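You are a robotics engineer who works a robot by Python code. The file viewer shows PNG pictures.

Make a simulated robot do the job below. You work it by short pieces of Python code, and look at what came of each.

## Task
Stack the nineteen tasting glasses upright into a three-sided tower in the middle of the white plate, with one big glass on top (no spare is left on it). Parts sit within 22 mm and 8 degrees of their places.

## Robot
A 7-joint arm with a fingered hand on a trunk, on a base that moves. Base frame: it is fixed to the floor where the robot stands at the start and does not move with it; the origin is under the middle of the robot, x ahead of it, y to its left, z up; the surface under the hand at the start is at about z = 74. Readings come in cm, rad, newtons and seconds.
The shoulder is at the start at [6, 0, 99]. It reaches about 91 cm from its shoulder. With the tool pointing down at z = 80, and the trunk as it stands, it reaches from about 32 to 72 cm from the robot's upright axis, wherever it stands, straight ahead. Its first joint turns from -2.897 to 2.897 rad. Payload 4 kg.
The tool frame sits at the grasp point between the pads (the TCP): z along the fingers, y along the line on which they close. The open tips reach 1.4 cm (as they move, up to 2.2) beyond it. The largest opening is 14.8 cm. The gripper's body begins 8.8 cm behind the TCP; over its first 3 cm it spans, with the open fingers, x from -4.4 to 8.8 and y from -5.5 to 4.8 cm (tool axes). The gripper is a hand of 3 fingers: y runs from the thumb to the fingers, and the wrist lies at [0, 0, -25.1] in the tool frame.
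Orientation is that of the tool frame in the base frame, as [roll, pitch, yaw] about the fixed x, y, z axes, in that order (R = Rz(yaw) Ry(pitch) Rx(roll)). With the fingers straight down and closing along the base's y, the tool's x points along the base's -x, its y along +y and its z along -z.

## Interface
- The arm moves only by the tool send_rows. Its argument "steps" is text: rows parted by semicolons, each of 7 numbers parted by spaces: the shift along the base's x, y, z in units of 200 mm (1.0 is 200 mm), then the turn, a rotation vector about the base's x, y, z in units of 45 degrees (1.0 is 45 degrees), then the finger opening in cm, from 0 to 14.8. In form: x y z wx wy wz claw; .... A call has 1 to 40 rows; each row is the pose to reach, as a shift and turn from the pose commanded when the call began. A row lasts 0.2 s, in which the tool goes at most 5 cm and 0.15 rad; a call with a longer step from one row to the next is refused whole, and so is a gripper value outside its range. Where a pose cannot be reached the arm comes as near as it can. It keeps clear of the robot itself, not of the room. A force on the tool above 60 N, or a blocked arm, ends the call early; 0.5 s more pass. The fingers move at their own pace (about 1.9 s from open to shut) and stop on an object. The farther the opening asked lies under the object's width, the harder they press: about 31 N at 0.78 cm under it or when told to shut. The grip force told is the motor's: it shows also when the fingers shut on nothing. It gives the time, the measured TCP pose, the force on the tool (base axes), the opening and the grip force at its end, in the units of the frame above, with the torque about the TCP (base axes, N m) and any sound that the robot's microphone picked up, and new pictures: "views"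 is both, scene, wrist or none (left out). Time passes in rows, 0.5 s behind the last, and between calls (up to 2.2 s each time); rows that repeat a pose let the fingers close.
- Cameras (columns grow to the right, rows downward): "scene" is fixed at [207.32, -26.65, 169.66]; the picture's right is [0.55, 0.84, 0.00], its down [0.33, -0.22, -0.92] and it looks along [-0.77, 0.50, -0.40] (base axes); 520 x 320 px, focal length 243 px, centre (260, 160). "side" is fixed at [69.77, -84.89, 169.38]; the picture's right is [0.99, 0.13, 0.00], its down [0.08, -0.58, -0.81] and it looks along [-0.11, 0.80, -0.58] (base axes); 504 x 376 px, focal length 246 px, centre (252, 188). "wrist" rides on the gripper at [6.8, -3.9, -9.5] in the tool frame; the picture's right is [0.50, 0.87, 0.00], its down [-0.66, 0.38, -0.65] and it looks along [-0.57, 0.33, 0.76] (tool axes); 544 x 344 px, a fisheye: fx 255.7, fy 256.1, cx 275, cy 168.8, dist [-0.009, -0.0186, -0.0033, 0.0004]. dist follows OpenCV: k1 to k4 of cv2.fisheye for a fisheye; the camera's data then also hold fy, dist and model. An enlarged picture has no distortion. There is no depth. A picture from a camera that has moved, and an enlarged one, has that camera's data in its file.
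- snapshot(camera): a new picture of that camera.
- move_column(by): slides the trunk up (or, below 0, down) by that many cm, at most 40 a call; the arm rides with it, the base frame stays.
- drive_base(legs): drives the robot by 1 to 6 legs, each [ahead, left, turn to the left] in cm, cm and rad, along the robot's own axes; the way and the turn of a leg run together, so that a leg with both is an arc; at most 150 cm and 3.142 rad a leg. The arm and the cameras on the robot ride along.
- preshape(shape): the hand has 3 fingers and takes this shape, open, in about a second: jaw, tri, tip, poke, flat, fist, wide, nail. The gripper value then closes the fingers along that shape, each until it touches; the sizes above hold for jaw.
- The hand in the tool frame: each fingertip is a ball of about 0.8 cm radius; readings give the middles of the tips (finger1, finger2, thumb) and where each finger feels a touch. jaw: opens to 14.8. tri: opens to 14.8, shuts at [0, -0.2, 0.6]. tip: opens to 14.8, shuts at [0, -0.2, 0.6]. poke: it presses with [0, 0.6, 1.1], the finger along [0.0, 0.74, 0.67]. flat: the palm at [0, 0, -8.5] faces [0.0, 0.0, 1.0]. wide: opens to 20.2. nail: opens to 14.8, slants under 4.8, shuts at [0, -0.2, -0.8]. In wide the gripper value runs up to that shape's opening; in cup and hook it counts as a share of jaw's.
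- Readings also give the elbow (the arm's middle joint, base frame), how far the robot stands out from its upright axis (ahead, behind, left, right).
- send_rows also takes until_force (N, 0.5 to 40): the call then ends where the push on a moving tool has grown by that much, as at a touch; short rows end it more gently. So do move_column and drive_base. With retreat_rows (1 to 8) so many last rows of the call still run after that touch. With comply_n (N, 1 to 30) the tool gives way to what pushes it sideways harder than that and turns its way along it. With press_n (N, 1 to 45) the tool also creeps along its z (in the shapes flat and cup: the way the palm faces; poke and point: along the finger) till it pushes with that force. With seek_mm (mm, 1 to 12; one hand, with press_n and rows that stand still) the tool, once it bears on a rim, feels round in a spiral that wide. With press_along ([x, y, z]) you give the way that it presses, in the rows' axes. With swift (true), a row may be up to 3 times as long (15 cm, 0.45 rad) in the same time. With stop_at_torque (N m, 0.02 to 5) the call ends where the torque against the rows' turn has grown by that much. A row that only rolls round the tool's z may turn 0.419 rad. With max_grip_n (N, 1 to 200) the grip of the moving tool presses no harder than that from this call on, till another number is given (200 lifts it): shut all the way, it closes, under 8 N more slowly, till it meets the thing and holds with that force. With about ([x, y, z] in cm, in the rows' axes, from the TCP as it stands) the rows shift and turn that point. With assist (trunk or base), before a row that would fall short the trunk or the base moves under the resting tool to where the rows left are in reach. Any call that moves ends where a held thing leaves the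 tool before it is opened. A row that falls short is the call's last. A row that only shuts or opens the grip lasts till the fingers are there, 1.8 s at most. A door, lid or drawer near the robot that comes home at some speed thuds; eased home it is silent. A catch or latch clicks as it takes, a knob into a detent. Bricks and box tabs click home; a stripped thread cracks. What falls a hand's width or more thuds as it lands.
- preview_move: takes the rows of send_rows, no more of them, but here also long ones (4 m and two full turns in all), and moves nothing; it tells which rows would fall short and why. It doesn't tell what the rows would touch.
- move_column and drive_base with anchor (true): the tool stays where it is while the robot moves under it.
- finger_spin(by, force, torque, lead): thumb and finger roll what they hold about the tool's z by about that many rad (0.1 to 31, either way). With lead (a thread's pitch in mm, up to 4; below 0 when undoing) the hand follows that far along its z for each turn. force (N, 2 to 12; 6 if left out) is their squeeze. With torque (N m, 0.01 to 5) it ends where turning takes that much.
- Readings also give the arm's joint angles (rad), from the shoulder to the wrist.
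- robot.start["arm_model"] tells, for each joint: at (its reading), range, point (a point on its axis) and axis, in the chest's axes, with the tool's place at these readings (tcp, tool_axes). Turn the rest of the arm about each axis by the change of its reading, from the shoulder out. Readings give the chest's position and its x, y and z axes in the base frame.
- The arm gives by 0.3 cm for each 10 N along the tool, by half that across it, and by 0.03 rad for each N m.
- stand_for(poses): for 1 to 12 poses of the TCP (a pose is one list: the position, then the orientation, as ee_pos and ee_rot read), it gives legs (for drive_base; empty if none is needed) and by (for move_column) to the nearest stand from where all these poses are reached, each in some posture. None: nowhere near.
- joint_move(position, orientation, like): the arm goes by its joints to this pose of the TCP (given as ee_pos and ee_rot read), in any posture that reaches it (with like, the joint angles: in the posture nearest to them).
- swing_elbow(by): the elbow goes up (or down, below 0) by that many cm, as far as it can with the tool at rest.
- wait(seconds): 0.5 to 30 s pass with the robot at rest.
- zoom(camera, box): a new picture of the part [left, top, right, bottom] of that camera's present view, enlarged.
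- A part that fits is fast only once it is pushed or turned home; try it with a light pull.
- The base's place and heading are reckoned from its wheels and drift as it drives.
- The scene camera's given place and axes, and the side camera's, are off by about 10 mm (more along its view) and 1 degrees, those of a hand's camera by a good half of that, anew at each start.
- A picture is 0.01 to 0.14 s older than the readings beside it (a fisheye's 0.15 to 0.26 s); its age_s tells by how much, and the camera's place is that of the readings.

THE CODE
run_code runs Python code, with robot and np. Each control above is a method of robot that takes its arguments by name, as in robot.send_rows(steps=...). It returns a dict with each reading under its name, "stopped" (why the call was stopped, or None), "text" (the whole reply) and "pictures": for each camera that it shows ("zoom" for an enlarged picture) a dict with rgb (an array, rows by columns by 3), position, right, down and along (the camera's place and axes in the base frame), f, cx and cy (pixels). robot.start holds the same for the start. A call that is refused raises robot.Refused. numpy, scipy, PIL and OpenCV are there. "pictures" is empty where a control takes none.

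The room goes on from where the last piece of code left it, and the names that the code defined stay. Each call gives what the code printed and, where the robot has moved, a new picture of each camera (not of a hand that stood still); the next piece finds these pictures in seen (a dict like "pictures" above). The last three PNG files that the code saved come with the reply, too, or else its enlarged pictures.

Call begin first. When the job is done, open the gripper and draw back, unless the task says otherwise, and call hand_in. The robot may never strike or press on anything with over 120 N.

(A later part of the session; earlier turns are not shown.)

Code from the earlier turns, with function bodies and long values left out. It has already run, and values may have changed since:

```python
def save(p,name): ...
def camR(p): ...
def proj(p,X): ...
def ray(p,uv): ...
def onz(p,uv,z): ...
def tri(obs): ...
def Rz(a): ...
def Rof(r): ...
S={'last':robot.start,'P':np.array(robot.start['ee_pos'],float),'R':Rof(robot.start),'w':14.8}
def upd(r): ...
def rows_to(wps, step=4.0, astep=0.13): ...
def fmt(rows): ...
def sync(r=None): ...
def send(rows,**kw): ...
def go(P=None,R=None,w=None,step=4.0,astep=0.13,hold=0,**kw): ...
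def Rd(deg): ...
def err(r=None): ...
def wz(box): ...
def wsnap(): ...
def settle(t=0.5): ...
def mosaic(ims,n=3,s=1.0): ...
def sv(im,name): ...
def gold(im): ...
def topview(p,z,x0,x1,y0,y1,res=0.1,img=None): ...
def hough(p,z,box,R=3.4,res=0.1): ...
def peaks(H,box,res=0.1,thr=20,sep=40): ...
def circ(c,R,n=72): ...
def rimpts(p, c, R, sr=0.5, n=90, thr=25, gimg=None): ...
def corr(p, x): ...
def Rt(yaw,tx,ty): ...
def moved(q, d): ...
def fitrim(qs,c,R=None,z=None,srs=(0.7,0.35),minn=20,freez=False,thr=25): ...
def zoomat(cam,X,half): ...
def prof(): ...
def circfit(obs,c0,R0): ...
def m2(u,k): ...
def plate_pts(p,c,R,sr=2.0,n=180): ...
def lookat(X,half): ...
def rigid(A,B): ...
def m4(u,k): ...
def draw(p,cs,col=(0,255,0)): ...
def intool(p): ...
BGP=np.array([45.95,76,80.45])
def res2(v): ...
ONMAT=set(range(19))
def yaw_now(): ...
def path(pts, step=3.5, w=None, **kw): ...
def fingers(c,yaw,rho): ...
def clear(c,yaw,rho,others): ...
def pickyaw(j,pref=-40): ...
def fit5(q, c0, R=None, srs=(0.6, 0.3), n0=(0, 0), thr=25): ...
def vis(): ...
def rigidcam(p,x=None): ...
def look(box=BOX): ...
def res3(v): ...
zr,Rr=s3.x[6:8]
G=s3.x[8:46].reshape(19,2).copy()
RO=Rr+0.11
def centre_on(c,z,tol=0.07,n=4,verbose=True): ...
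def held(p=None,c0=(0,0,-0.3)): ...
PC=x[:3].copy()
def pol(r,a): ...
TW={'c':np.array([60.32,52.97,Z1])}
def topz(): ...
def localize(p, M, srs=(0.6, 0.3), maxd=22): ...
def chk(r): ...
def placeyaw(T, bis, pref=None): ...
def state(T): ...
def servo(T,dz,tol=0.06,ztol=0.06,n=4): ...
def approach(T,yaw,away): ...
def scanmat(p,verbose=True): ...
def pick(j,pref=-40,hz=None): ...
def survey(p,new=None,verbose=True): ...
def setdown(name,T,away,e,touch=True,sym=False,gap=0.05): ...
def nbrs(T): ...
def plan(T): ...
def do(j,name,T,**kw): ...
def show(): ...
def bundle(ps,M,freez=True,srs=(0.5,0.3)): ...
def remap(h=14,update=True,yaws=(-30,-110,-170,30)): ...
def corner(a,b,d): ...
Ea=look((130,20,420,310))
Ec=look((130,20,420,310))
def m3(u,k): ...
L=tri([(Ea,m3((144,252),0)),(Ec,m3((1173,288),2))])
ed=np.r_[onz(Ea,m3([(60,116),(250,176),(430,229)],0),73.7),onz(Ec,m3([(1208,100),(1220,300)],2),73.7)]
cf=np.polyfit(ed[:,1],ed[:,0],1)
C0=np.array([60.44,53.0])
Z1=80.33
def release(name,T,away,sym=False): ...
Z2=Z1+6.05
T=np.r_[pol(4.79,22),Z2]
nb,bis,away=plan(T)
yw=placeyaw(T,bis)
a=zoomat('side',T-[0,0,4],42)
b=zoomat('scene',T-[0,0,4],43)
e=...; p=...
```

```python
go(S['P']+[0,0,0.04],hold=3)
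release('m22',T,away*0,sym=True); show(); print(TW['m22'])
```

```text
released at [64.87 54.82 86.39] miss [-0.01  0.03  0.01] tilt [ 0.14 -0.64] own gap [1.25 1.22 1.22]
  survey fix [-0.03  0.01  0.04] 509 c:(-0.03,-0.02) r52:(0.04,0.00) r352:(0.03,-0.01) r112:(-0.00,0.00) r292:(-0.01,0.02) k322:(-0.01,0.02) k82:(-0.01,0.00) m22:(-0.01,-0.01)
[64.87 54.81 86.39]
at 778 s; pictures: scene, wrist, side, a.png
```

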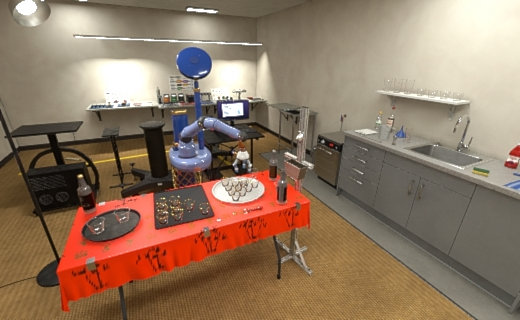

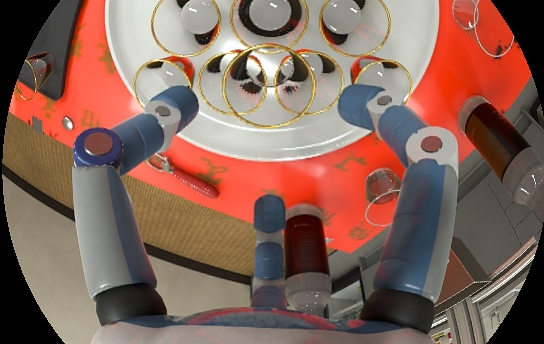

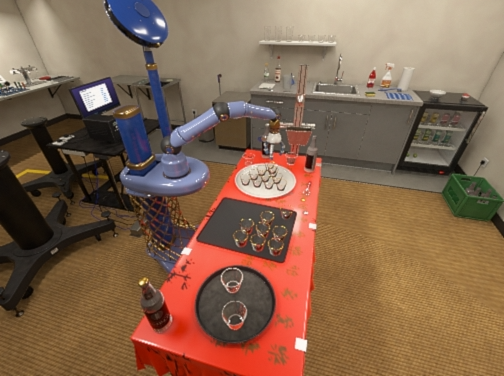

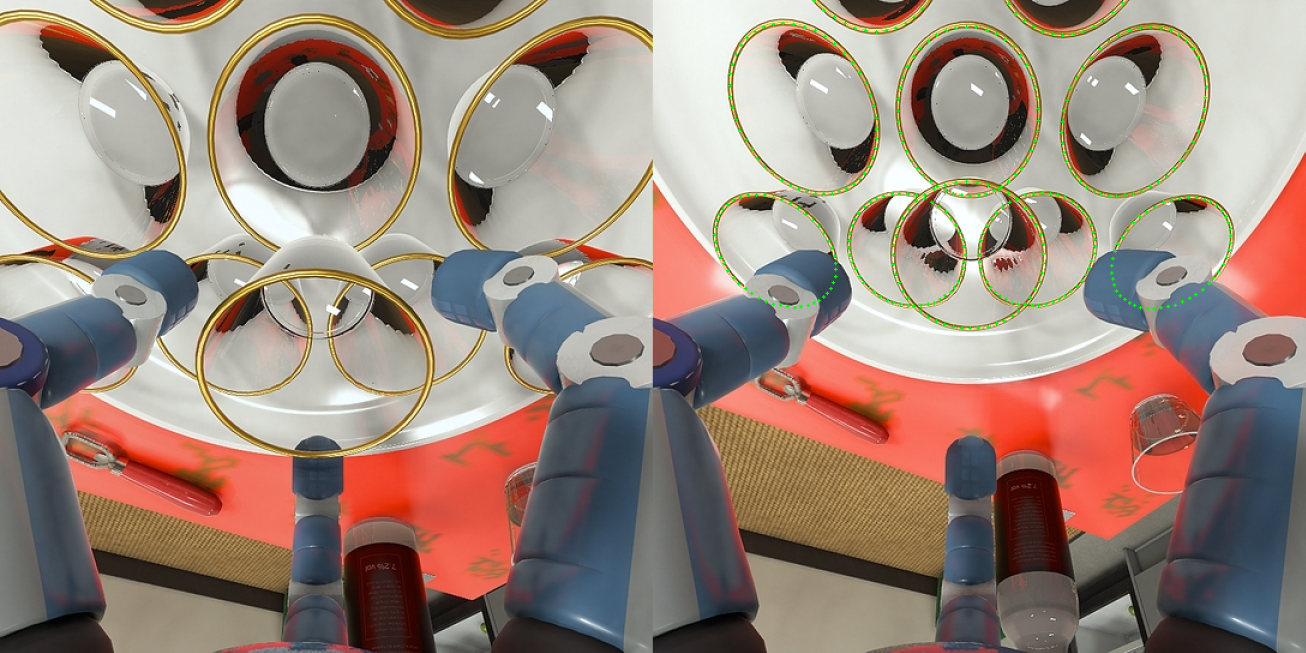

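```python
Z2=Z1+6.06
do(13,'m142',np.r_[pol(4.79,142),Z2],touch=False,gap=0.04,sym=True)
do(7,'m262',np.r_[pol(4.79,262),Z2],touch=False,gap=0.04); show()
```

```text
pick 13 [64.76 12.45] yaw -88 clear 1.6
  held [ 0.02  0.11 -0.36] [-0.35 -2.77] 117 w 6.1
place m142 [56.67 55.95 86.39] ['m22'] yaw -98 finger gap 2.78
  servo dz 2.6 err [0.03 0.08 0.19] fix [-0.02 -0.01  0.12] 321 tilt 1.9 F [0.11, 0.13, -0.22]
  servo dz 0.6 err [ 0.45 -0.08 -0.04] fix [-0.05 -0.02  0.05] 334 tilt 2.6 F [-0.2, -0.23, -0.03]
  servo dz 0.6 err [ 0.09 -0.05 -0.01] fix [-0.11 -0.02  0.09] 340 tilt 2.6 F [0.13, 0.03, -0.1]
  servo dz 0.25 err [-0.03 -0.05 -0.06] fix [-0.   -0.02  0.01] 349 tilt 2.6 F [-0.12, -0.13, -0.42]
  down err [-0.05 -0.05 -0.17] tilt 2.6 F [0.02, -0.01, -0.24]
  down err [-0.   -0.01  0.03] tilt 2.6 F [0.04, -0.02, 0.07]
  released at [56.67 56.03 86.4 ] miss [0.   0.08 0.01] tilt [ 0.02 -0.34] own gap [1.15 1.11 1.19]
  survey fix [ 0.   -0.06  0.08] 585 c:(-0.06,-0.03) r52:(0.02,0.02) r112:(-0.01,-0.01) r292:(-0.01,0.01) r172:(0.01,0.00) r232:(-0.01,-0.00) k202:(0.01,0.00) k322:(-0.03,0.01) k82:(-0.01,0.01) m22:(0.01,-0.03) m142:(-0.00,-0.01)
pick 7 [54.53  5.52] yaw -88 clear 1.6
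  held [-0.06  0.09 -0.33] [-1.53 -2.64] 119 w 6.12
place m262 [59.77 48.26 86.39] ['m22', 'm142'] yaw -128 finger gap 0.76
  servo dz 2.6 err [-0.   -0.04  0.03] fix [-0.1  -0.05  0.15] 311 tilt 2.9 F [0.1, 0.32, -0.07]
  servo dz 0.6 err [0.16 0.16 0.18] fix [-0.04  0.04  0.11] 245 tilt 1.9 F [0.31, -0.23, 0.09]
  servo dz 0.6 err [ 0.03 -0.04 -0.01] fix [-0.08 -0.03  0.05] 242 tilt 1.8 F [-0.09, -0.16, 0.05]
  servo dz 0.25 err [ 0.01  0.08 -0.02] fix [0.03 0.06 0.03] 235 tilt 1.9 F [-0.14, 0.31, 0.17]
  servo dz 0.25 err [-0.03 -0.07  0.02] fix [-0.13  0.02  0.  ] 230 tilt 2.7 F [-0.11, 0.24, -0.04]
  servo dz 0.25 err [-0.03 -0.09  0.01] fix [-0.14  0.02 -0.  ] 227 tilt 2.8 F [0.37, 0.2, -0.08]
  down err [-0.08 -0.16 -0.27] tilt 2.0 F [0.14, -0.32, -0.21]
  down err [-0.09 -0.17 -0.14] tilt 2.0 F [-0.1, 0.09, -0.19]
  down err [-0.06 -0.19 -0.1 ] tilt 2.8 F [-0.07, -0.02, 0.07]
  down err [-0.02 -0.09  0.02] tilt 2.6 F [-0.01, 0.07, 0.4]
  released at [59.86 48.34 86.34] miss [ 0.08  0.08 -0.05] tilt [-0.07 -0.12] own gap [0.96 1.61 0.91]
  survey fix [-0.08  0.    0.09] 511 c:(-0.05,-0.02) r352:(0.02,-0.00) r292:(-0.03,-0.05) r172:(0.01,0.01) r232:(0.02,0.01) k202:(0.02,0.00) k322:(-0.03,0.01) m22:(0.01,0.01) m142:(-0.01,-0.01) m262:(0.01,0.01)
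at 861 s; pictures: scene, wrist, side, a.png
```

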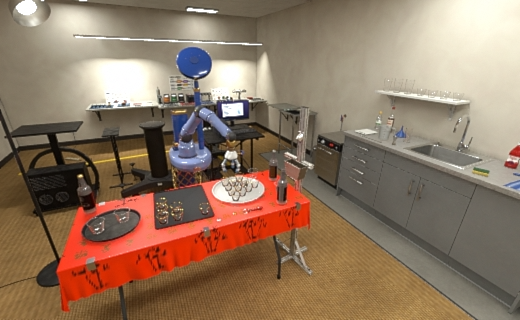

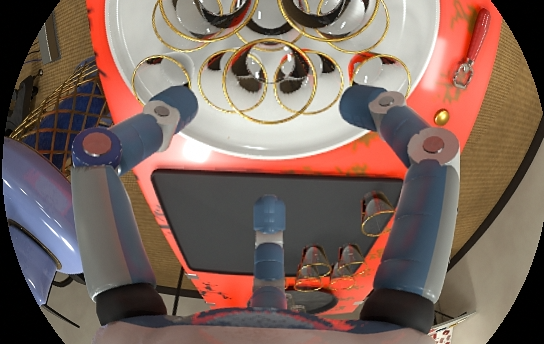

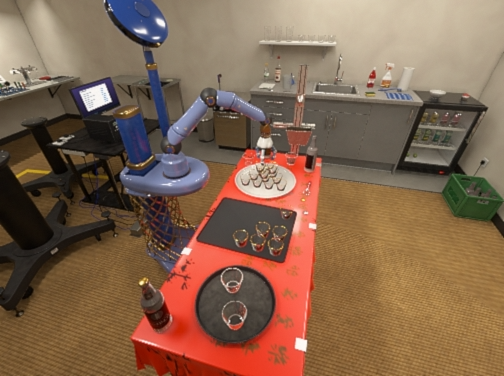

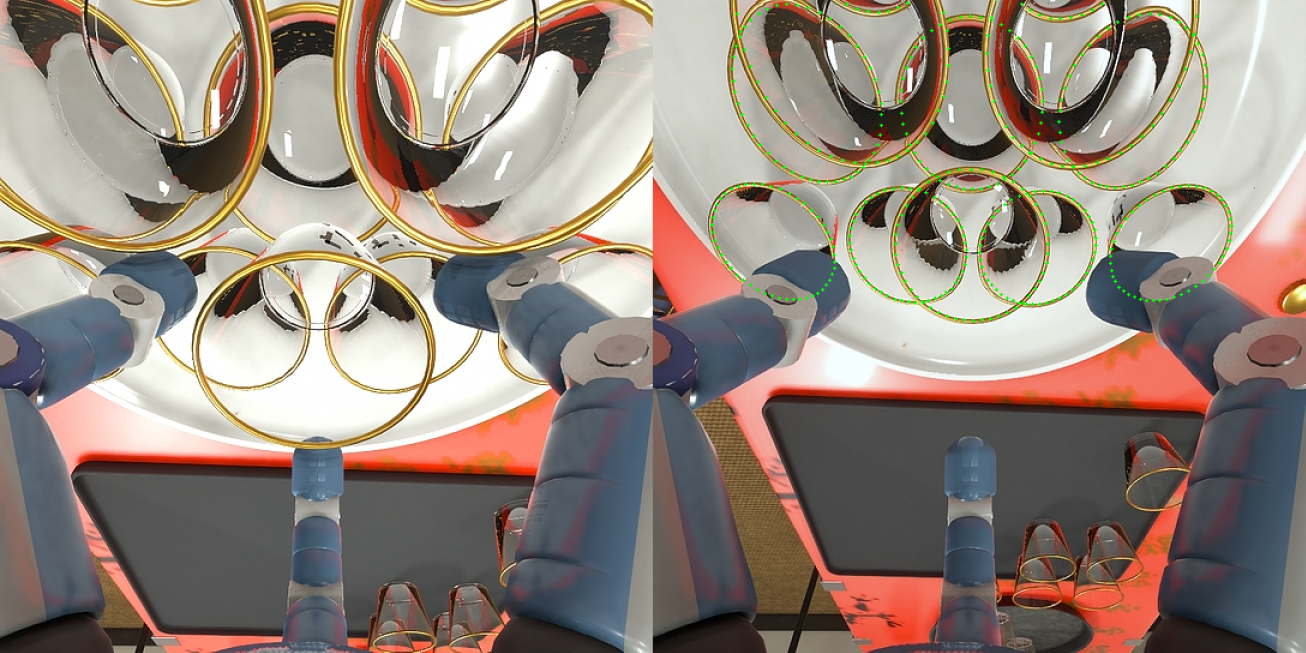

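```python
for k in ('m22','m142','m262'): TW[k][2]=Z2
for a,b,sup in (('m22','m142',('r52','r112','k82')),('m22','m262',('r352','r292','k322')),('m262','m142',('r172','r232','k202'))):
    c=corner(a,b,8.25); print(c,round(np.linalg.norm(c-C0),2),[round(np.linalg.norm(TW[k][:2]-c),2) for k in sup],round(np.linalg.norm(TW[a]-TW[b]),2))
do(2,'n82',np.r_[corner('m22','m142',8.25),Z2],touch=False,gap=0.04)
do(8,'n322',np.r_[corner('m22','m262',8.22),Z2],touch=False,gap=0.04); show()
```

```text
[61.81 62.48] 9.57 [np.float64(4.7), np.float64(4.8), np.float64(4.54)] 8.29
[68.03 47.19] 9.55 [np.float64(4.83), np.float64(4.96), np.float64(4.11)] 8.18
[51.68 49.45] 9.45 [np.float64(5.06), np.float64(4.86), np.float64(4.22)] 8.31
pick 2 [52.89 -3.06] yaw -109 clear 1.6
  held [-0.06  0.04 -0.19] [-0.44 -0.99] 117 w 6.26
place n82 [61.81 62.48 86.39] ['m22', 'm142'] yaw -68 finger gap 0.69
  servo dz 2.6 err [-0.02  0.02  0.11] fix [-0.17 -0.11  0.11] 276 tilt 1.7 F [-0.04, 0.3, 0.08]
  servo dz 0.6 err [ 0.09  0.09 -0.02] fix [-0.02 -0.01  0.18] 204 tilt 2.1 F [0.04, -0.12, 0.12]
  servo dz 0.25 err [-0.11 -0.03  0.14] fix [-0.03 -0.12  0.09] 217 tilt 1.3 F [-0.06, 0.24, -0.37]
  servo dz 0.25 err [ 0.03 -0.01  0.12] fix [-0.02 -0.11  0.01] 223 tilt 1.9 F [-0.17, 0.23, -0.25]
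  servo dz 0.25 err [ 0.04 -0.06 -0.05] fix [-0.02 -0.1   0.06] 218 tilt 2.0 F [-0.03, -0.23, -0.1]
  down err [-0.08 -0.02 -0.12] tilt 2.1 F [-0.03, 0.25, -0.18]
  down err [-0.09 -0.04 -0.08] tilt 2.1 F [-0.01, 0.0, 0.0]
  down err [-0.07 -0.03  0.04] tilt 2.0 F [-0.11, -0.06, -0.18]
  released at [61.82 62.67 86.4 ] miss [0.02 0.19 0.01] tilt [0.09 0.04] own gap [1.62 0.97 1.08]
  survey fix [-0.05 -0.09  0.01] 534 r52:(0.03,0.02) r352:(-0.02,-0.34) r112:(0.00,0.02) r172:(0.01,0.01) k322:(-0.04,0.02) k82:(-0.01,-0.00) m22:(0.02,0.01) m142:(-0.01,-0.02) m262:(-0.01,0.02) n82:(0.01,-0.00)
pick 8 [63.11  3.87] yaw -87 clear 1.6
  held [-0.06  0.07 -0.31] [ 0.73 -1.46] 118 w 6.12
place n322 [68.   47.22 86.39] ['m22', 'm262'] yaw -68 finger gap 0.69
  servo dz 2.6 err [-0.14 -0.    0.11] fix [-0.05  0.03  0.13] 234 tilt 0.4 F [-0.05, 0.07, -0.18]
  servo dz 2.6 err [0.01 0.05 0.03] fix [-0.06  0.03  0.05] 228 tilt 0.5 F [-0.23, -0.04, -0.09]
  servo dz 0.6 err [-0.04 -0.05  0.01] fix [-0.1  -0.03  0.17] 198 tilt 0.6 F [0.06, 0.01, -0.23]
  servo dz 0.25 err [ 0.2  -0.05 -0.1 ] fix [-0.08  0.06  0.1 ] 179 tilt 1.4 F [-0.03, -0.28, -0.15]
  servo dz 0.25 err [-0.01  0.06 -0.06] fix [-0.08 -0.06  0.09] 175 tilt 1.5 F [0.05, -0.14, -0.09]
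  servo dz 0.25 err [-0.14 -0.02  0.08] fix [-0.11 -0.03  0.08] 174 tilt 0.5 F [0.02, 0.01, -0.32]
  down err [-0.06  0.   -0.08] tilt 1.7 F [-0.03, -0.04, 0.04]
  down err [-0.13  0.1   0.01] tilt 0.2 F [0.04, -0.14, -0.4]
  released at [68.05 47.28 86.42] miss [0.05 0.07 0.03] tilt [-0.   -0.31] own gap [1.   1.58 1.04]
  survey fix [-0.05 -0.03  0.07] 341 r352:(0.00,-0.03) r292:(-0.04,-0.05) m22:(-0.00,0.02) m262:(-0.00,0.03) n322:(-0.00,-0.01)
at 950 s; pictures: scene, wrist, side, a.png
```

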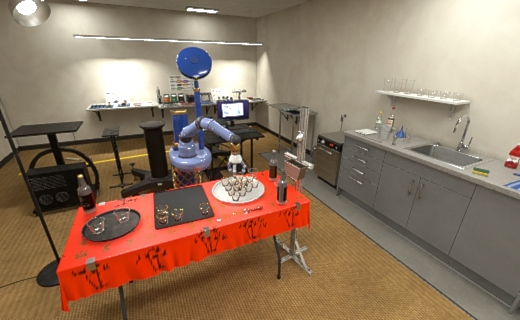

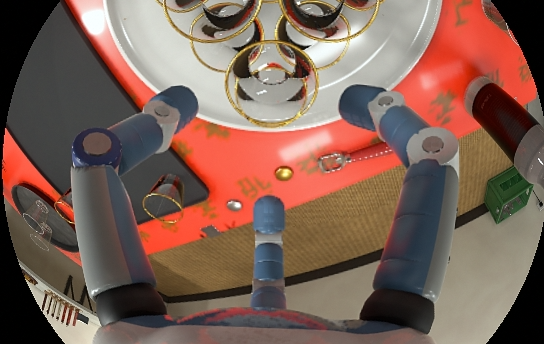

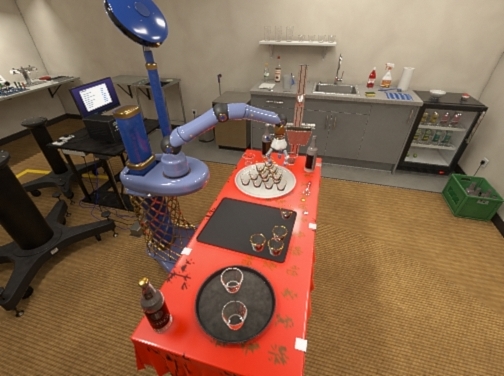

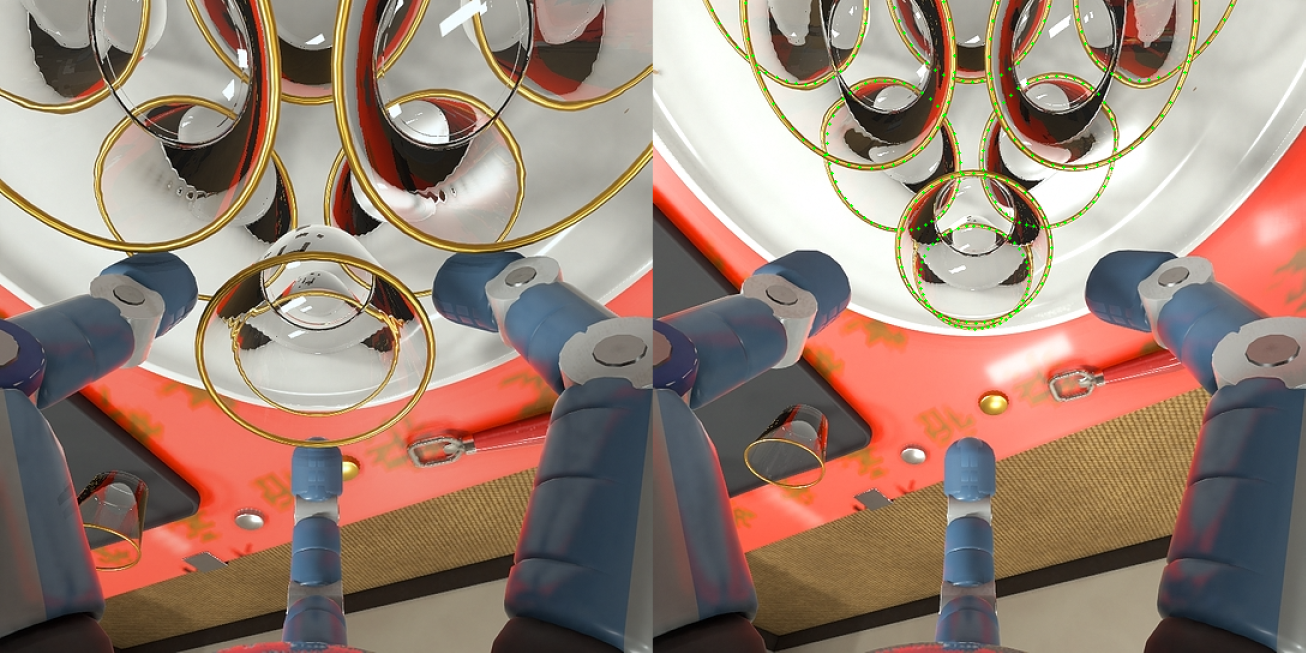

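```python
for k in ('n82','n322'): TW[k][2]=Z2
do(3,'n202',np.r_[corner('m262','m142',8.2),Z2],touch=False,gap=0.04)
TW['n202'][2]=Z2
M=remap(h=14,update=False)
sv(mosaic([draw(q,[(v,Rr) for v in TW.values()]) for q in S['qs']],2,1.1),'a.png')
a=zoomat('side',[*C0,80],42); b=zoomat('scene',[*C0,80],43); sv(mosaic([a['rgb'],b['rgb']],2,1.4),'b.png')
```

```text
pick 3 [61.47 -4.71] yaw -108 clear 1.6
  held [-0.12  0.06 -0.14] [-1.25  0.35] 112 w 6.2
place n202 [51.74 49.47 86.39] ['m142', 'm262'] yaw -67 finger gap 0.63
  servo dz 2.6 err [0.   0.05 0.1 ] fix [-0.01 -0.03  0.12] 251 tilt 0.9 F [-0.06, 0.05, -0.09]
  servo dz 0.6 err [-0.07 -0.04 -0.02] fix [-0.01  0.01  0.1 ] 239 tilt 0.7 F [0.03, 0.04, -0.24]
  servo dz 0.25 err [-0.07  0.1   0.05] fix [-0.02 -0.    0.1 ] 240 tilt 1.2 F [-0.08, 0.12, -0.2]
  servo dz 0.25 err [0.03 0.01 0.04] fix [ 0.02 -0.    0.01] 235 tilt 1.4 F [0.02, 0.1, 0.0]
  down err [ 0.14 -0.06 -0.15] tilt 0.6 F [-0.02, 0.05, -0.15]
  down err [ 0.07 -0.01  0.04] tilt 1.0 F [-0.04, 0.08, -0.18]
  released at [51.63 49.59 86.39] miss [-0.11  0.12 -0.  ] tilt [ 0.28 -0.14] own gap [1.08 1.03 1.78]
  survey fix [-0.02  0.01 -0.02] 528 r112:(-0.02,-0.02) r292:(0.26,0.00) r172:(-0.02,-0.01) r232:(-0.03,0.01) k202:(0.01,0.00) m22:(0.01,0.02) m142:(-0.01,-0.02) m262:(0.01,0.03) n322:(0.03,-0.01) n202:(0.01,0.00)
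plate [60.4  53.02 20.37] 350
  c     [60.38 52.97 80.34] moved [-0.06 -0.02  0.01] 105
  r52   [65.24 59.3  80.39] moved [-0.01  0.01  0.06] 126
  r352  [68.19 52.01 80.39] moved [-0.02 -0.01  0.06] 116
  r112  [57.37 60.57 80.36] moved [-0.03 -0.    0.03] 151
  r292  [63.32 45.45 80.39] moved [-0.05 -0.04  0.06] 131
  r172  [52.63 54.42 80.37] moved [-0.03  0.    0.04] 139
  r232  [55.63 46.71 80.41] moved [-0.04  0.03  0.08] 101
  k202  [47.74 47.96 80.39] moved [-0.01  0.02  0.06] 96
  k322  [71.19 44.69 80.39] moved [-0.07  0.03  0.06] 127
  k82   [62.35 66.95 80.39] moved [-0.05 -0.02  0.06] 94
  m22   [64.84 54.83 86.44] moved [-0.02  0.02  0.05] 217
  m142  [56.62 56.03 86.45] moved [-0.05  0.01  0.06] 212
  m262  [59.83 48.39 86.44] moved [-0.03  0.04  0.05] 210
  n82   [61.79 62.67 86.45] moved [-0.04  0.    0.06] 224
  n322  [68.03 47.28 86.44] moved [-0.02  0.    0.05] 215
  n202  [51.6  49.61 86.45] moved [-0.04  0.02  0.06] 191
at 1009 s; pictures: scene, wrist, side, a.png, b.png
```

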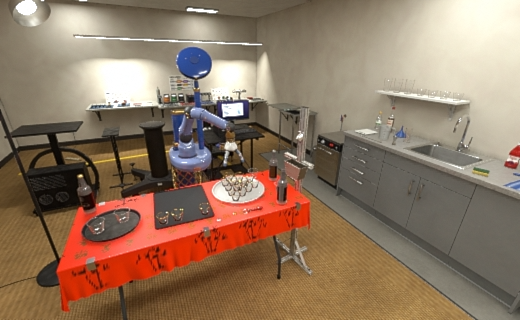

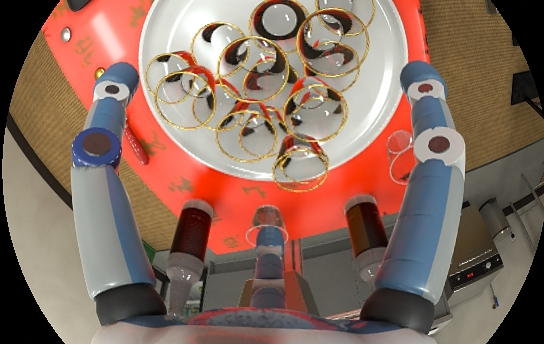

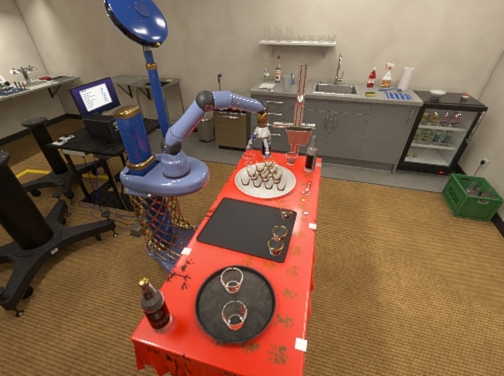

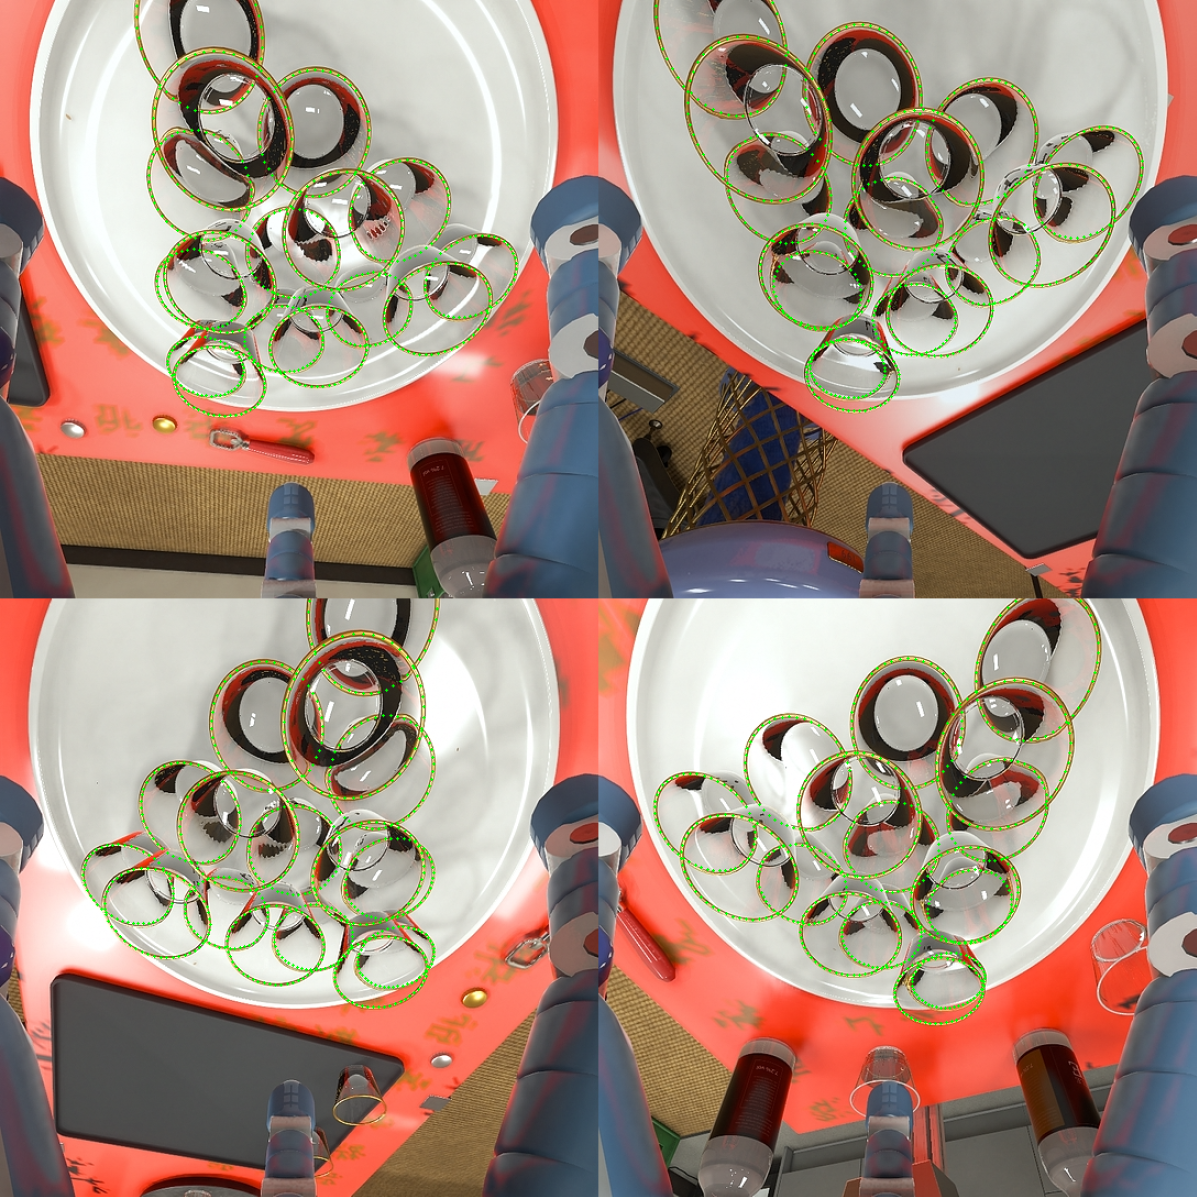

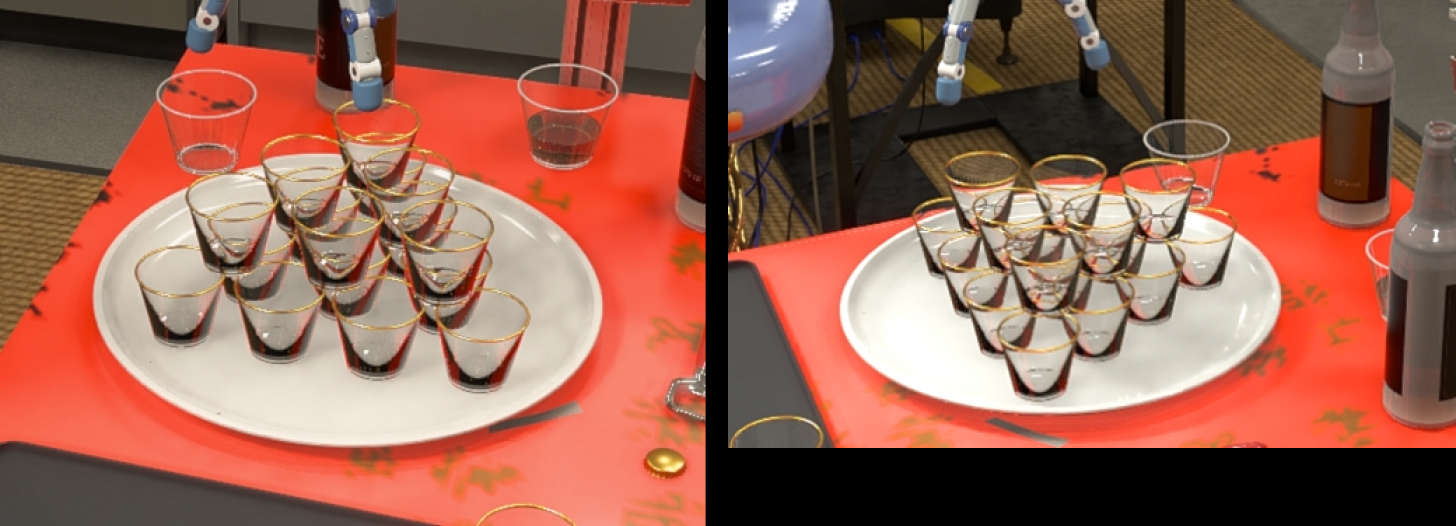

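```python
path([([52,28,100],-60)],w=8.6); settle()
r=upd(robot.move_column(by=2)); print(r['stopped'],r['chest position'])
r=upd(robot.drive_base(legs=[[0,-9.5,0]])); print(r['stopped'],r['robot x, y, heading'],r['ee_pos'])
r=upd(robot.drive_base(legs=[[3.3,0,0]])); print(r['stopped'],r['robot x, y, heading'],r['ee_pos'])
r=settle(1.0); sync(); print(r['text'])
ch=np.array(r['chest position']); h=r['robot x, y, heading'][2]; SH=ch[:2]+6*np.array([np.cos(h),np.sin(h)]); print(SH,[np.linalg.norm(G[j]-SH).round(1) for j in (4,9,18)],np.linalg.norm(BGP[:2]-SH))
path([([58,14,98],-50)]); settle(1.0); p=look(); print(scanmat(p),G[[4,9,18]])
save(zoomat('side',[20,25,70],75),'b.png'); sv(draw(p,[([*G[j],zr],Rr) for j in ONMAT]),'a.png')
```

```text
None [3.76, 32.0, 110.67]
None [2.94, 22.98, -0.136] [50.65, 18.63, 102.08]
None [5.94, 22.12, -0.138] [53.79, 18.17, 102.18]
time: 1017.0
ee_pos: [53.79, 18.17, 102.17]
ee_rot: [3.141, 0.001, 2.091]
force: [0.5, 0.6, 0.7]
mean force: [-0.16, -0.28, 0.02]
wrist_torque: [0.01, -0.03, -0.04]
width: 8.61
gripper_force: 0.1
shape: jaw
fingertips: [[4.38, 2.47, 0.6], [-4.42, 2.52, 0.61], [0.03, -5.09, 0.61]]
joint angles: [0.337, 0.318, 0.476, 1.864, -0.173, 0.998, -0.447]
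elbow: [24.62, 16.51, 141.8]
trunk travel left (down, up): [-54.2, 4.8]
robot x, y, heading: [5.91, 22.12, -0.138]
stands out: [55.8, 33.0, 32.4, 31.0]
chest position: [5.87, 22.3, 110.63]
chest axes: [[0.9903, -0.1393, -0.0001], [0.1393, 0.9903, -0.0001], [0.0001, 0.0001, 1.0]]
[11.81 21.47] [np.float64(64.6), np.float64(62.9), np.float64(63.2)] 64.33004003927702
[array([74.99, 19.23]), array([71.69,  2.14])] [[70.06 -6.36]
 [71.72  2.23]
 [75.01 19.37]]
at 1019 s; pictures: scene, wrist, side, b.png, a.png
```

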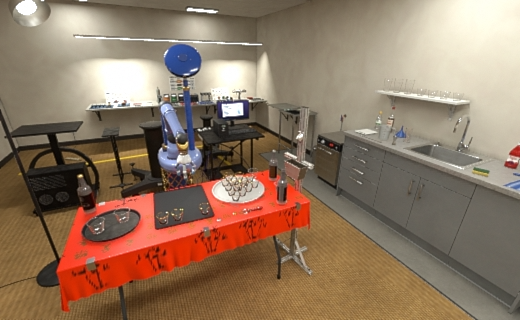

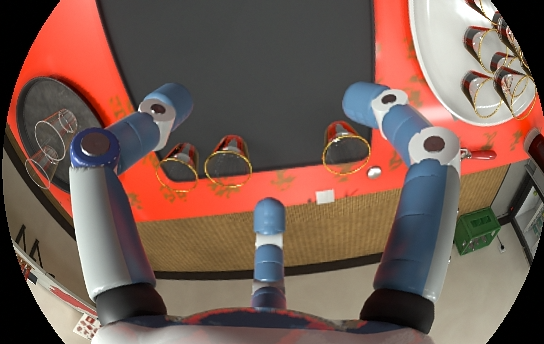

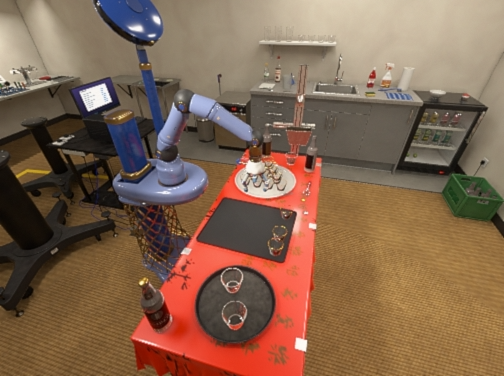

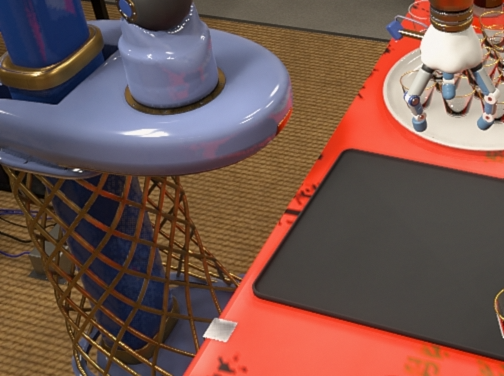

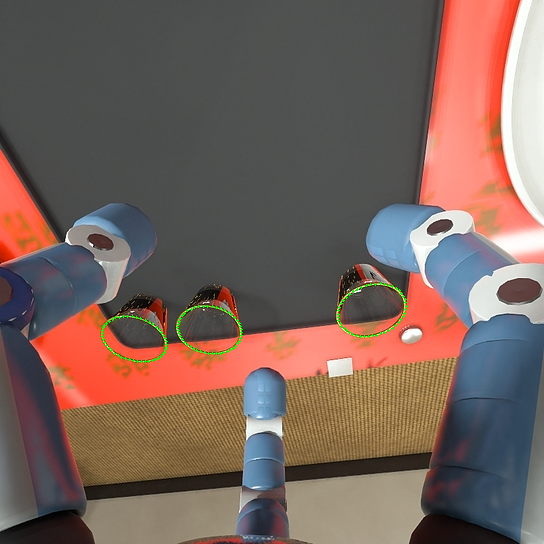

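```python
path([([55,28,101],-50)])
M=remap(h=14,update=False,yaws=(-30,-100,20))
ks=[k for k in TW if k[0] in 'mn']; Q,t,th=rigid(np.array([TW[k][:2] for k in ks]),np.array([M[k][:2] for k in ks])); print(t,np.degrees(th),Q@C0+t-C0)
for k in TW: TW[k][:2]=Q@TW[k][:2]+t
print('resid',max(np.abs(TW[k][:2]-M[k][:2]).max() for k in TW))
C0=Q@C0+t; PC[:2]=Q@PC[:2]+t; BGP[:2]=Q@BGP[:2]+t
path([([58,22,100],-50)])
for P in ([*G[4],89.5],[*G[4],80],[*G[18],80],[*BGP[:2],80]):
    print(robot.preview_move(steps=fmt([(np.array(P),Rd(-60),8.6)]))['text'])
```

```text
plate [60.41 52.82 20.36] 291
  c     [60.37 52.77 80.38] moved [-0.08 -0.22  0.05] 82
  r52   [65.27 59.09 80.35] moved [ 0.02 -0.19  0.02] 78
  r352  [68.22 51.82 80.44] moved [ 0.01 -0.2   0.11] 58
  r112  [57.38 60.36 80.36] moved [-0.02 -0.21  0.03] 106
  r292  [63.31 45.24 80.42] moved [-0.06 -0.24  0.09] 97
  r172  [52.64 54.23 80.36] moved [-0.02 -0.19  0.03] 127
  r232  [55.62 46.5  80.4 ] moved [-0.05 -0.17  0.07] 94
  k202  [47.74 47.77 80.38] moved [-0.01 -0.17  0.05] 90
  k322  [71.21 44.48 80.35] moved [-0.05 -0.18  0.02] 58
  k82   [62.37 66.75 80.38] moved [-0.02 -0.22  0.05] 84
  m22   [64.86 54.62 86.43] moved [-0.01 -0.19  0.04] 159
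  m142  [56.63 55.83 86.42] moved [-0.04 -0.2   0.03] 161
  m262  [59.83 48.18 86.44] moved [-0.03 -0.17  0.05] 165
  n82   [61.8  62.46 86.44] moved [-0.03 -0.2   0.05] 169
  n322  [68.04 47.07 86.44] moved [-0.01 -0.21  0.05] 155
  n202  [51.6  49.42 86.44] moved [-0.03 -0.18  0.05] 172
[-0.07 -0.15] -0.043095645139087715 [-0.03 -0.19]
resid 0.054793631728948355
every row is in reach
fingertips at the last pose, as now bent (base frame): [[70.1, 1.8, 88.9], [77.2, -10.5, 88.9], [63.0, -10.5, 88.9]]
every row is in reach
fingertips at the last pose, as now bent (base frame): [[70.1, 1.8, 79.4], [77.2, -10.5, 79.4], [63.0, -10.5, 79.4]]
every row is in reach
fingertips at the last pose, as now bent (base frame): [[75.0, 27.5, 79.4], [82.1, 15.2, 79.4], [67.9, 15.2, 79.4]]
every row is in reach
fingertips at the last pose, as now bent (base frame): [[46.0, 83.9, 79.4], [53.1, 71.6, 79.4], [38.8, 71.6, 79.4]]
at 1035 s; pictures: scene, wrist, side, 1374_zoom.png, 1377_zoom.png, 1380_zoom.png
```

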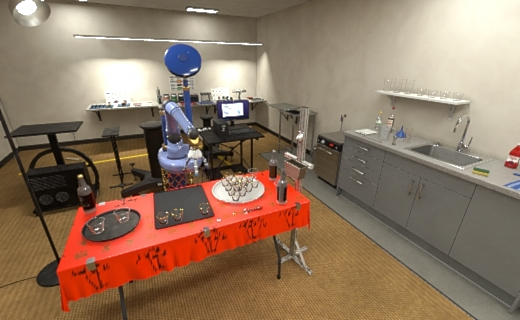

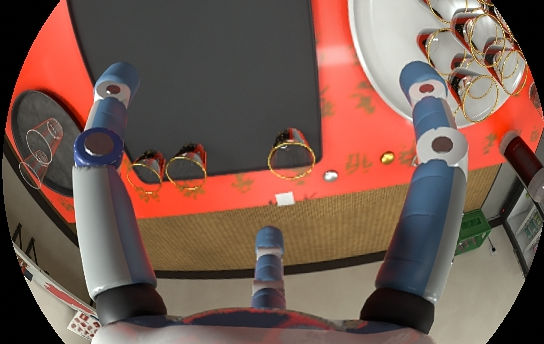

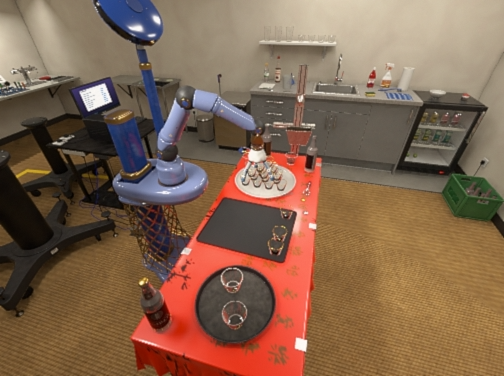

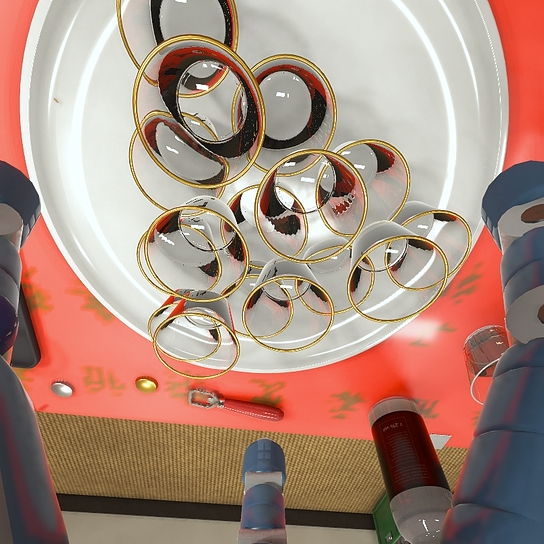

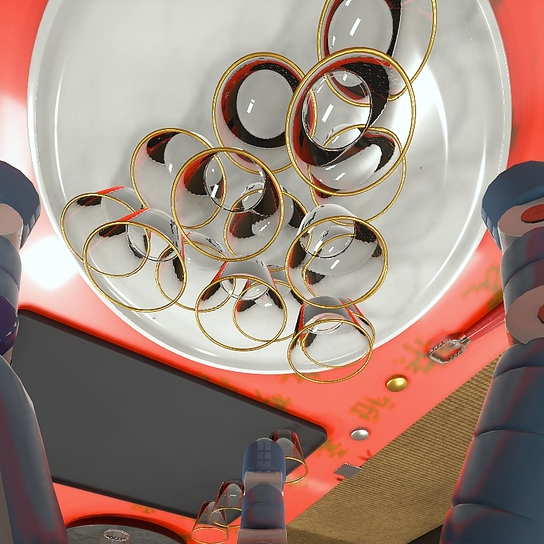

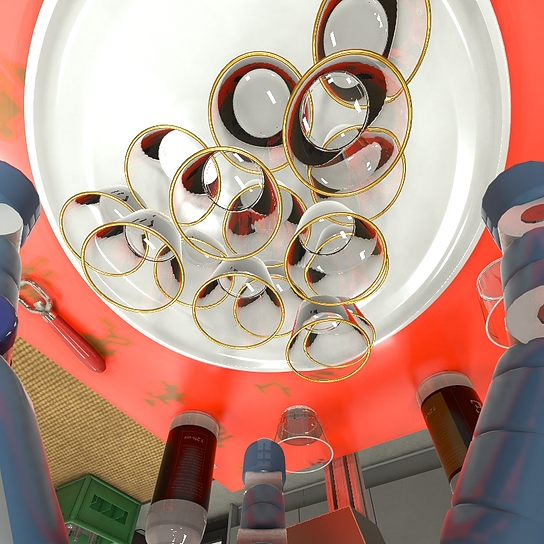

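```python
VIA=np.array([60,22.])
def pick(j,pref=-40):
    hz=max(89,topz()+8)
    if S['P'][2]<hz-0.1 and S['P'][1]>28: chk(go([*S['P'][:2],hz],step=2.5))
    y,sc=pickyaw(j,pref)
    if S['P'][1]>28: chk(path([([*VIA,S['P'][2]],y)],step=3))
    for attempt in range(4):
        y,sc=pickyaw(j,pref); g0=G[j].copy(); print('pick',j,G[j],'yaw',round(y),'clear',round(sc,2))
        chk(path([([*G[j],88],y)],w=8.6,step=2.5)); chk(path([([*G[j],86.5],y)],step=2)); settle(0.8)
        scanmat(look())
        if np.linalg.norm(G[j]-g0)>0.3: continue
        chk(path([([*G[j],zr+2.6],y)],step=1.5))
        try: c,e,p=centre_on([*G[j],zr],2.6,verbose=False)
        except RuntimeError as ex:
            print('  ',ex); go(S['P']+[0,0,4],step=1.5); settle(); scanmat(look()); continue
        break
    else: raise RuntimeError('no luck')
    chk(go(S['P']+e+[0,0,-2.9],step=0.8)); settle(0.7)
    o,p=held(c0=(0,0,-0.25))
    if o is None or o[1]<60 or np.abs(o[0][:2]).max()>0.3: raise RuntimeError('not centred before closing %s'%(o,))
    r=go(None,None,4.5,max_grip_n=5); r=settle(0.5)
    if len(r.get('touch') or [])<3 or not 5.8<r['width']<6.7: raise RuntimeError('bad grip '+r['text'])
    chk(go(S['P']+[0,0,1.5],step=0.5)); ONMAT.discard(j)
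    chk(go([*S['P'][:2],89.5],step=2)); chk(go([*VIA,topz()+9],step=2.5)); r=settle(0.5)
    o,p=held(); print('  held',o[0][:3],np.degrees(o[0][3:]),o[1],'w',r['width'])
    if o[1]<70 or np.abs(np.degrees(o[0][3:])).max()>4: raise RuntimeError('held badly')
def do(j,name,T,**kw):
    T=np.array(T,float); nb,bis,away=plan(T)
    pick(j,pref=-70)
    yw=placeyaw(T,bis); print('place',name,T,nb,'yaw',round(yw),'finger gap',round(clear(T,yw,4.15,[TW[k] for k in nb]),2))
    e,p,r=approach(T,yw,away*(not kw.get('sym')))
    setdown(name,T,away,e,**kw)
Z3=Z2+6.06
for a,sup in ((82,('m22','m142','n82')),(322,('m22','m262','n322')),(202,('m142','m262','n202'))):
    c=pol(4.78,a); print(c,[round(np.linalg.norm(TW[k][:2]-c),2) for k in sup],round(np.linalg.norm(c-SH),1))
do(4,'t82',np.r_[pol(4.78,82),Z3],touch=False,gap=0.04,sym=True); show()
```

```text
[61.08 57.54] [np.float64(4.77), np.float64(4.75), np.float64(4.98)] 61.1
[64.18 49.87] [np.float64(4.8), np.float64(4.67), np.float64(4.74)] 59.6
[55.98 51.02] [np.float64(4.86), np.float64(4.79), np.float64(4.66)] 53.1
pick 4 [70.06 -6.36] yaw -28 clear 1.6
  held [-0.05  0.06 -0.26] [-1.9  -0.89] 118 w 6.06
place t82 [61.08 57.54 92.45] [] yaw 52 finger gap 9
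  servo dz 2.6 err [ 0.03 -0.06  0.25] fix [0.03 0.   0.09] 407 tilt 2.3 F [0.02, 0.3, -0.01]
  servo dz 2.6 err [-0.    0.04 -0.08] fix [-0.02  0.07  0.08] 417 tilt 0.4 F [-0.24, -0.09, -0.15]
  servo dz 0.6 err [-0.03  0.04 -0.  ] fix [-0.02 -0.03  0.2 ] 367 tilt 0.7 F [-0.13, 0.08, -0.16]
  servo dz 0.25 err [-0.06  0.01  0.03] fix [0.02 0.   0.06] 363 tilt 0.7 F [0.05, 0.15, -0.57]
  servo dz 0.25 err [ 0.01 -0.05  0.06] fix [ 0.   -0.01  0.12] 362 tilt 0.7 F [-0.01, 0.2, 0.13]
  down err [ 0.05  0.02 -0.15] tilt 0.7 F [0.07, 0.02, -0.31]
  down err [ 0.03 -0.   -0.02] tilt 0.7 F [-0.09, -0.02, 0.07]
  released at [61.06 57.57 92.46] miss [-0.02  0.03  0.01] tilt [ 0.26 -0.31] own gap [1.17 1.21 1.18]
  survey fix [0.1  0.07 0.  ] 537 c:(-0.03,-0.04) r352:(0.02,-0.03) r112:(-0.02,-0.05) r172:(0.02,-0.01) m22:(-0.01,0.02) m142:(-0.00,-0.01) m262:(-0.00,0.03) n82:(-0.04,-0.02) n322:(0.00,0.00) n202:(0.01,0.02) t82:(-0.00,0.00)
at 1073 s; pictures: scene, wrist, side, a.png
```

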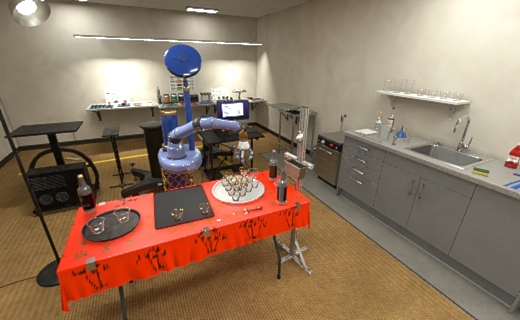

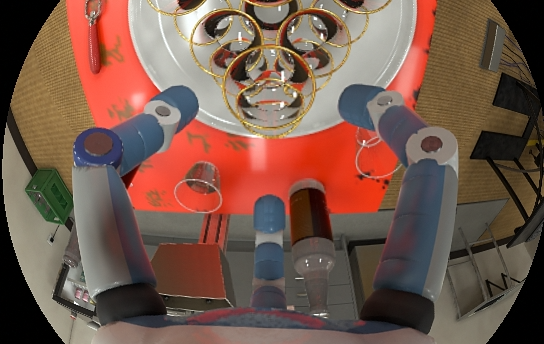

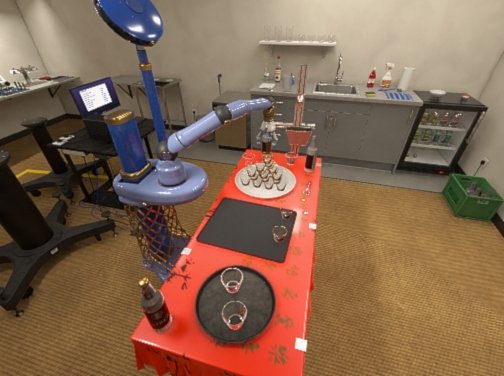

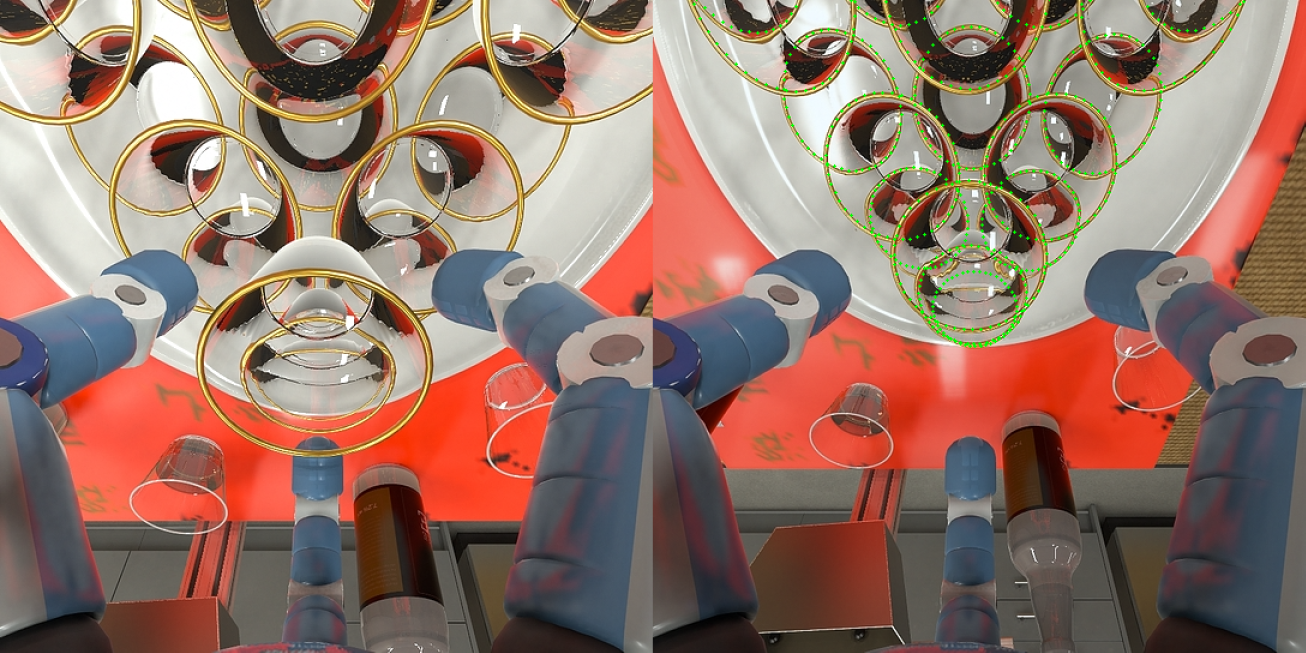

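```python
TW['t82'][2]=Z3
do(9,'t322',np.r_[pol(4.78,322),Z3],touch=False,gap=0.04,sym=True); show()
```

```text
pick 9 [71.72  2.23] yaw -70 clear 1.6
  held [-0.02  0.13 -0.28] [ 1.05 -0.38] 106 w 6.3
place t322 [64.18 49.87 92.45] ['t82'] yaw -98 finger gap 2.8
  servo dz 2.6 err [-0.04  0.22  0.18] fix [0.04 0.15 0.14] 367 tilt 1.6 F [0.06, -0.18, 0.0]
  servo dz 2.6 err [-0.06  0.02 -0.02] fix [0.   0.03 0.12] 366 tilt 1.3 F [-0.02, 0.25, 0.16]
  servo dz 0.6 err [-0.01  0.01  0.13] fix [-0.09  0.08  0.1 ] 330 tilt 0.9 F [-0.11, -0.22, -0.16]
  servo dz 0.25 err [ 0.07 -0.06  0.09] fix [0.06 0.03 0.13] 332 tilt 0.7 F [0.09, -0.11, -0.28]
  servo dz 0.25 err [-0.04 -0.04 -0.05] fix [0.1  0.05 0.12] 321 tilt 0.8 F [0.16, -0.23, 0.17]
  down err [-0.08 -0.09 -0.09] tilt 1.0 F [0.21, -0.15, -0.18]
  down err [-0.07 -0.07 -0.09] tilt 0.9 F [-0.19, -0.19, -0.11]
  down err [-0.09 -0.1  -0.05] tilt 0.9 F [0.07, 0.15, 0.24]
  released at [64.27 49.96 92.48] miss [0.08 0.09 0.03] tilt [ 0.13 -0.21] own gap [1.1  1.1  1.31]
  survey fix [0.   0.06 0.08] 528 r232:(0.01,0.00) k202:(0.04,-0.09) m22:(-0.01,-0.00) m142:(0.00,-0.01) m262:(0.01,0.03) n322:(-0.01,-0.02) n202:(-0.01,0.01) t82:(0.02,-0.02) t322:(-0.01,0.00)
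at 1116 s; pictures: scene, wrist, side, a.png
```

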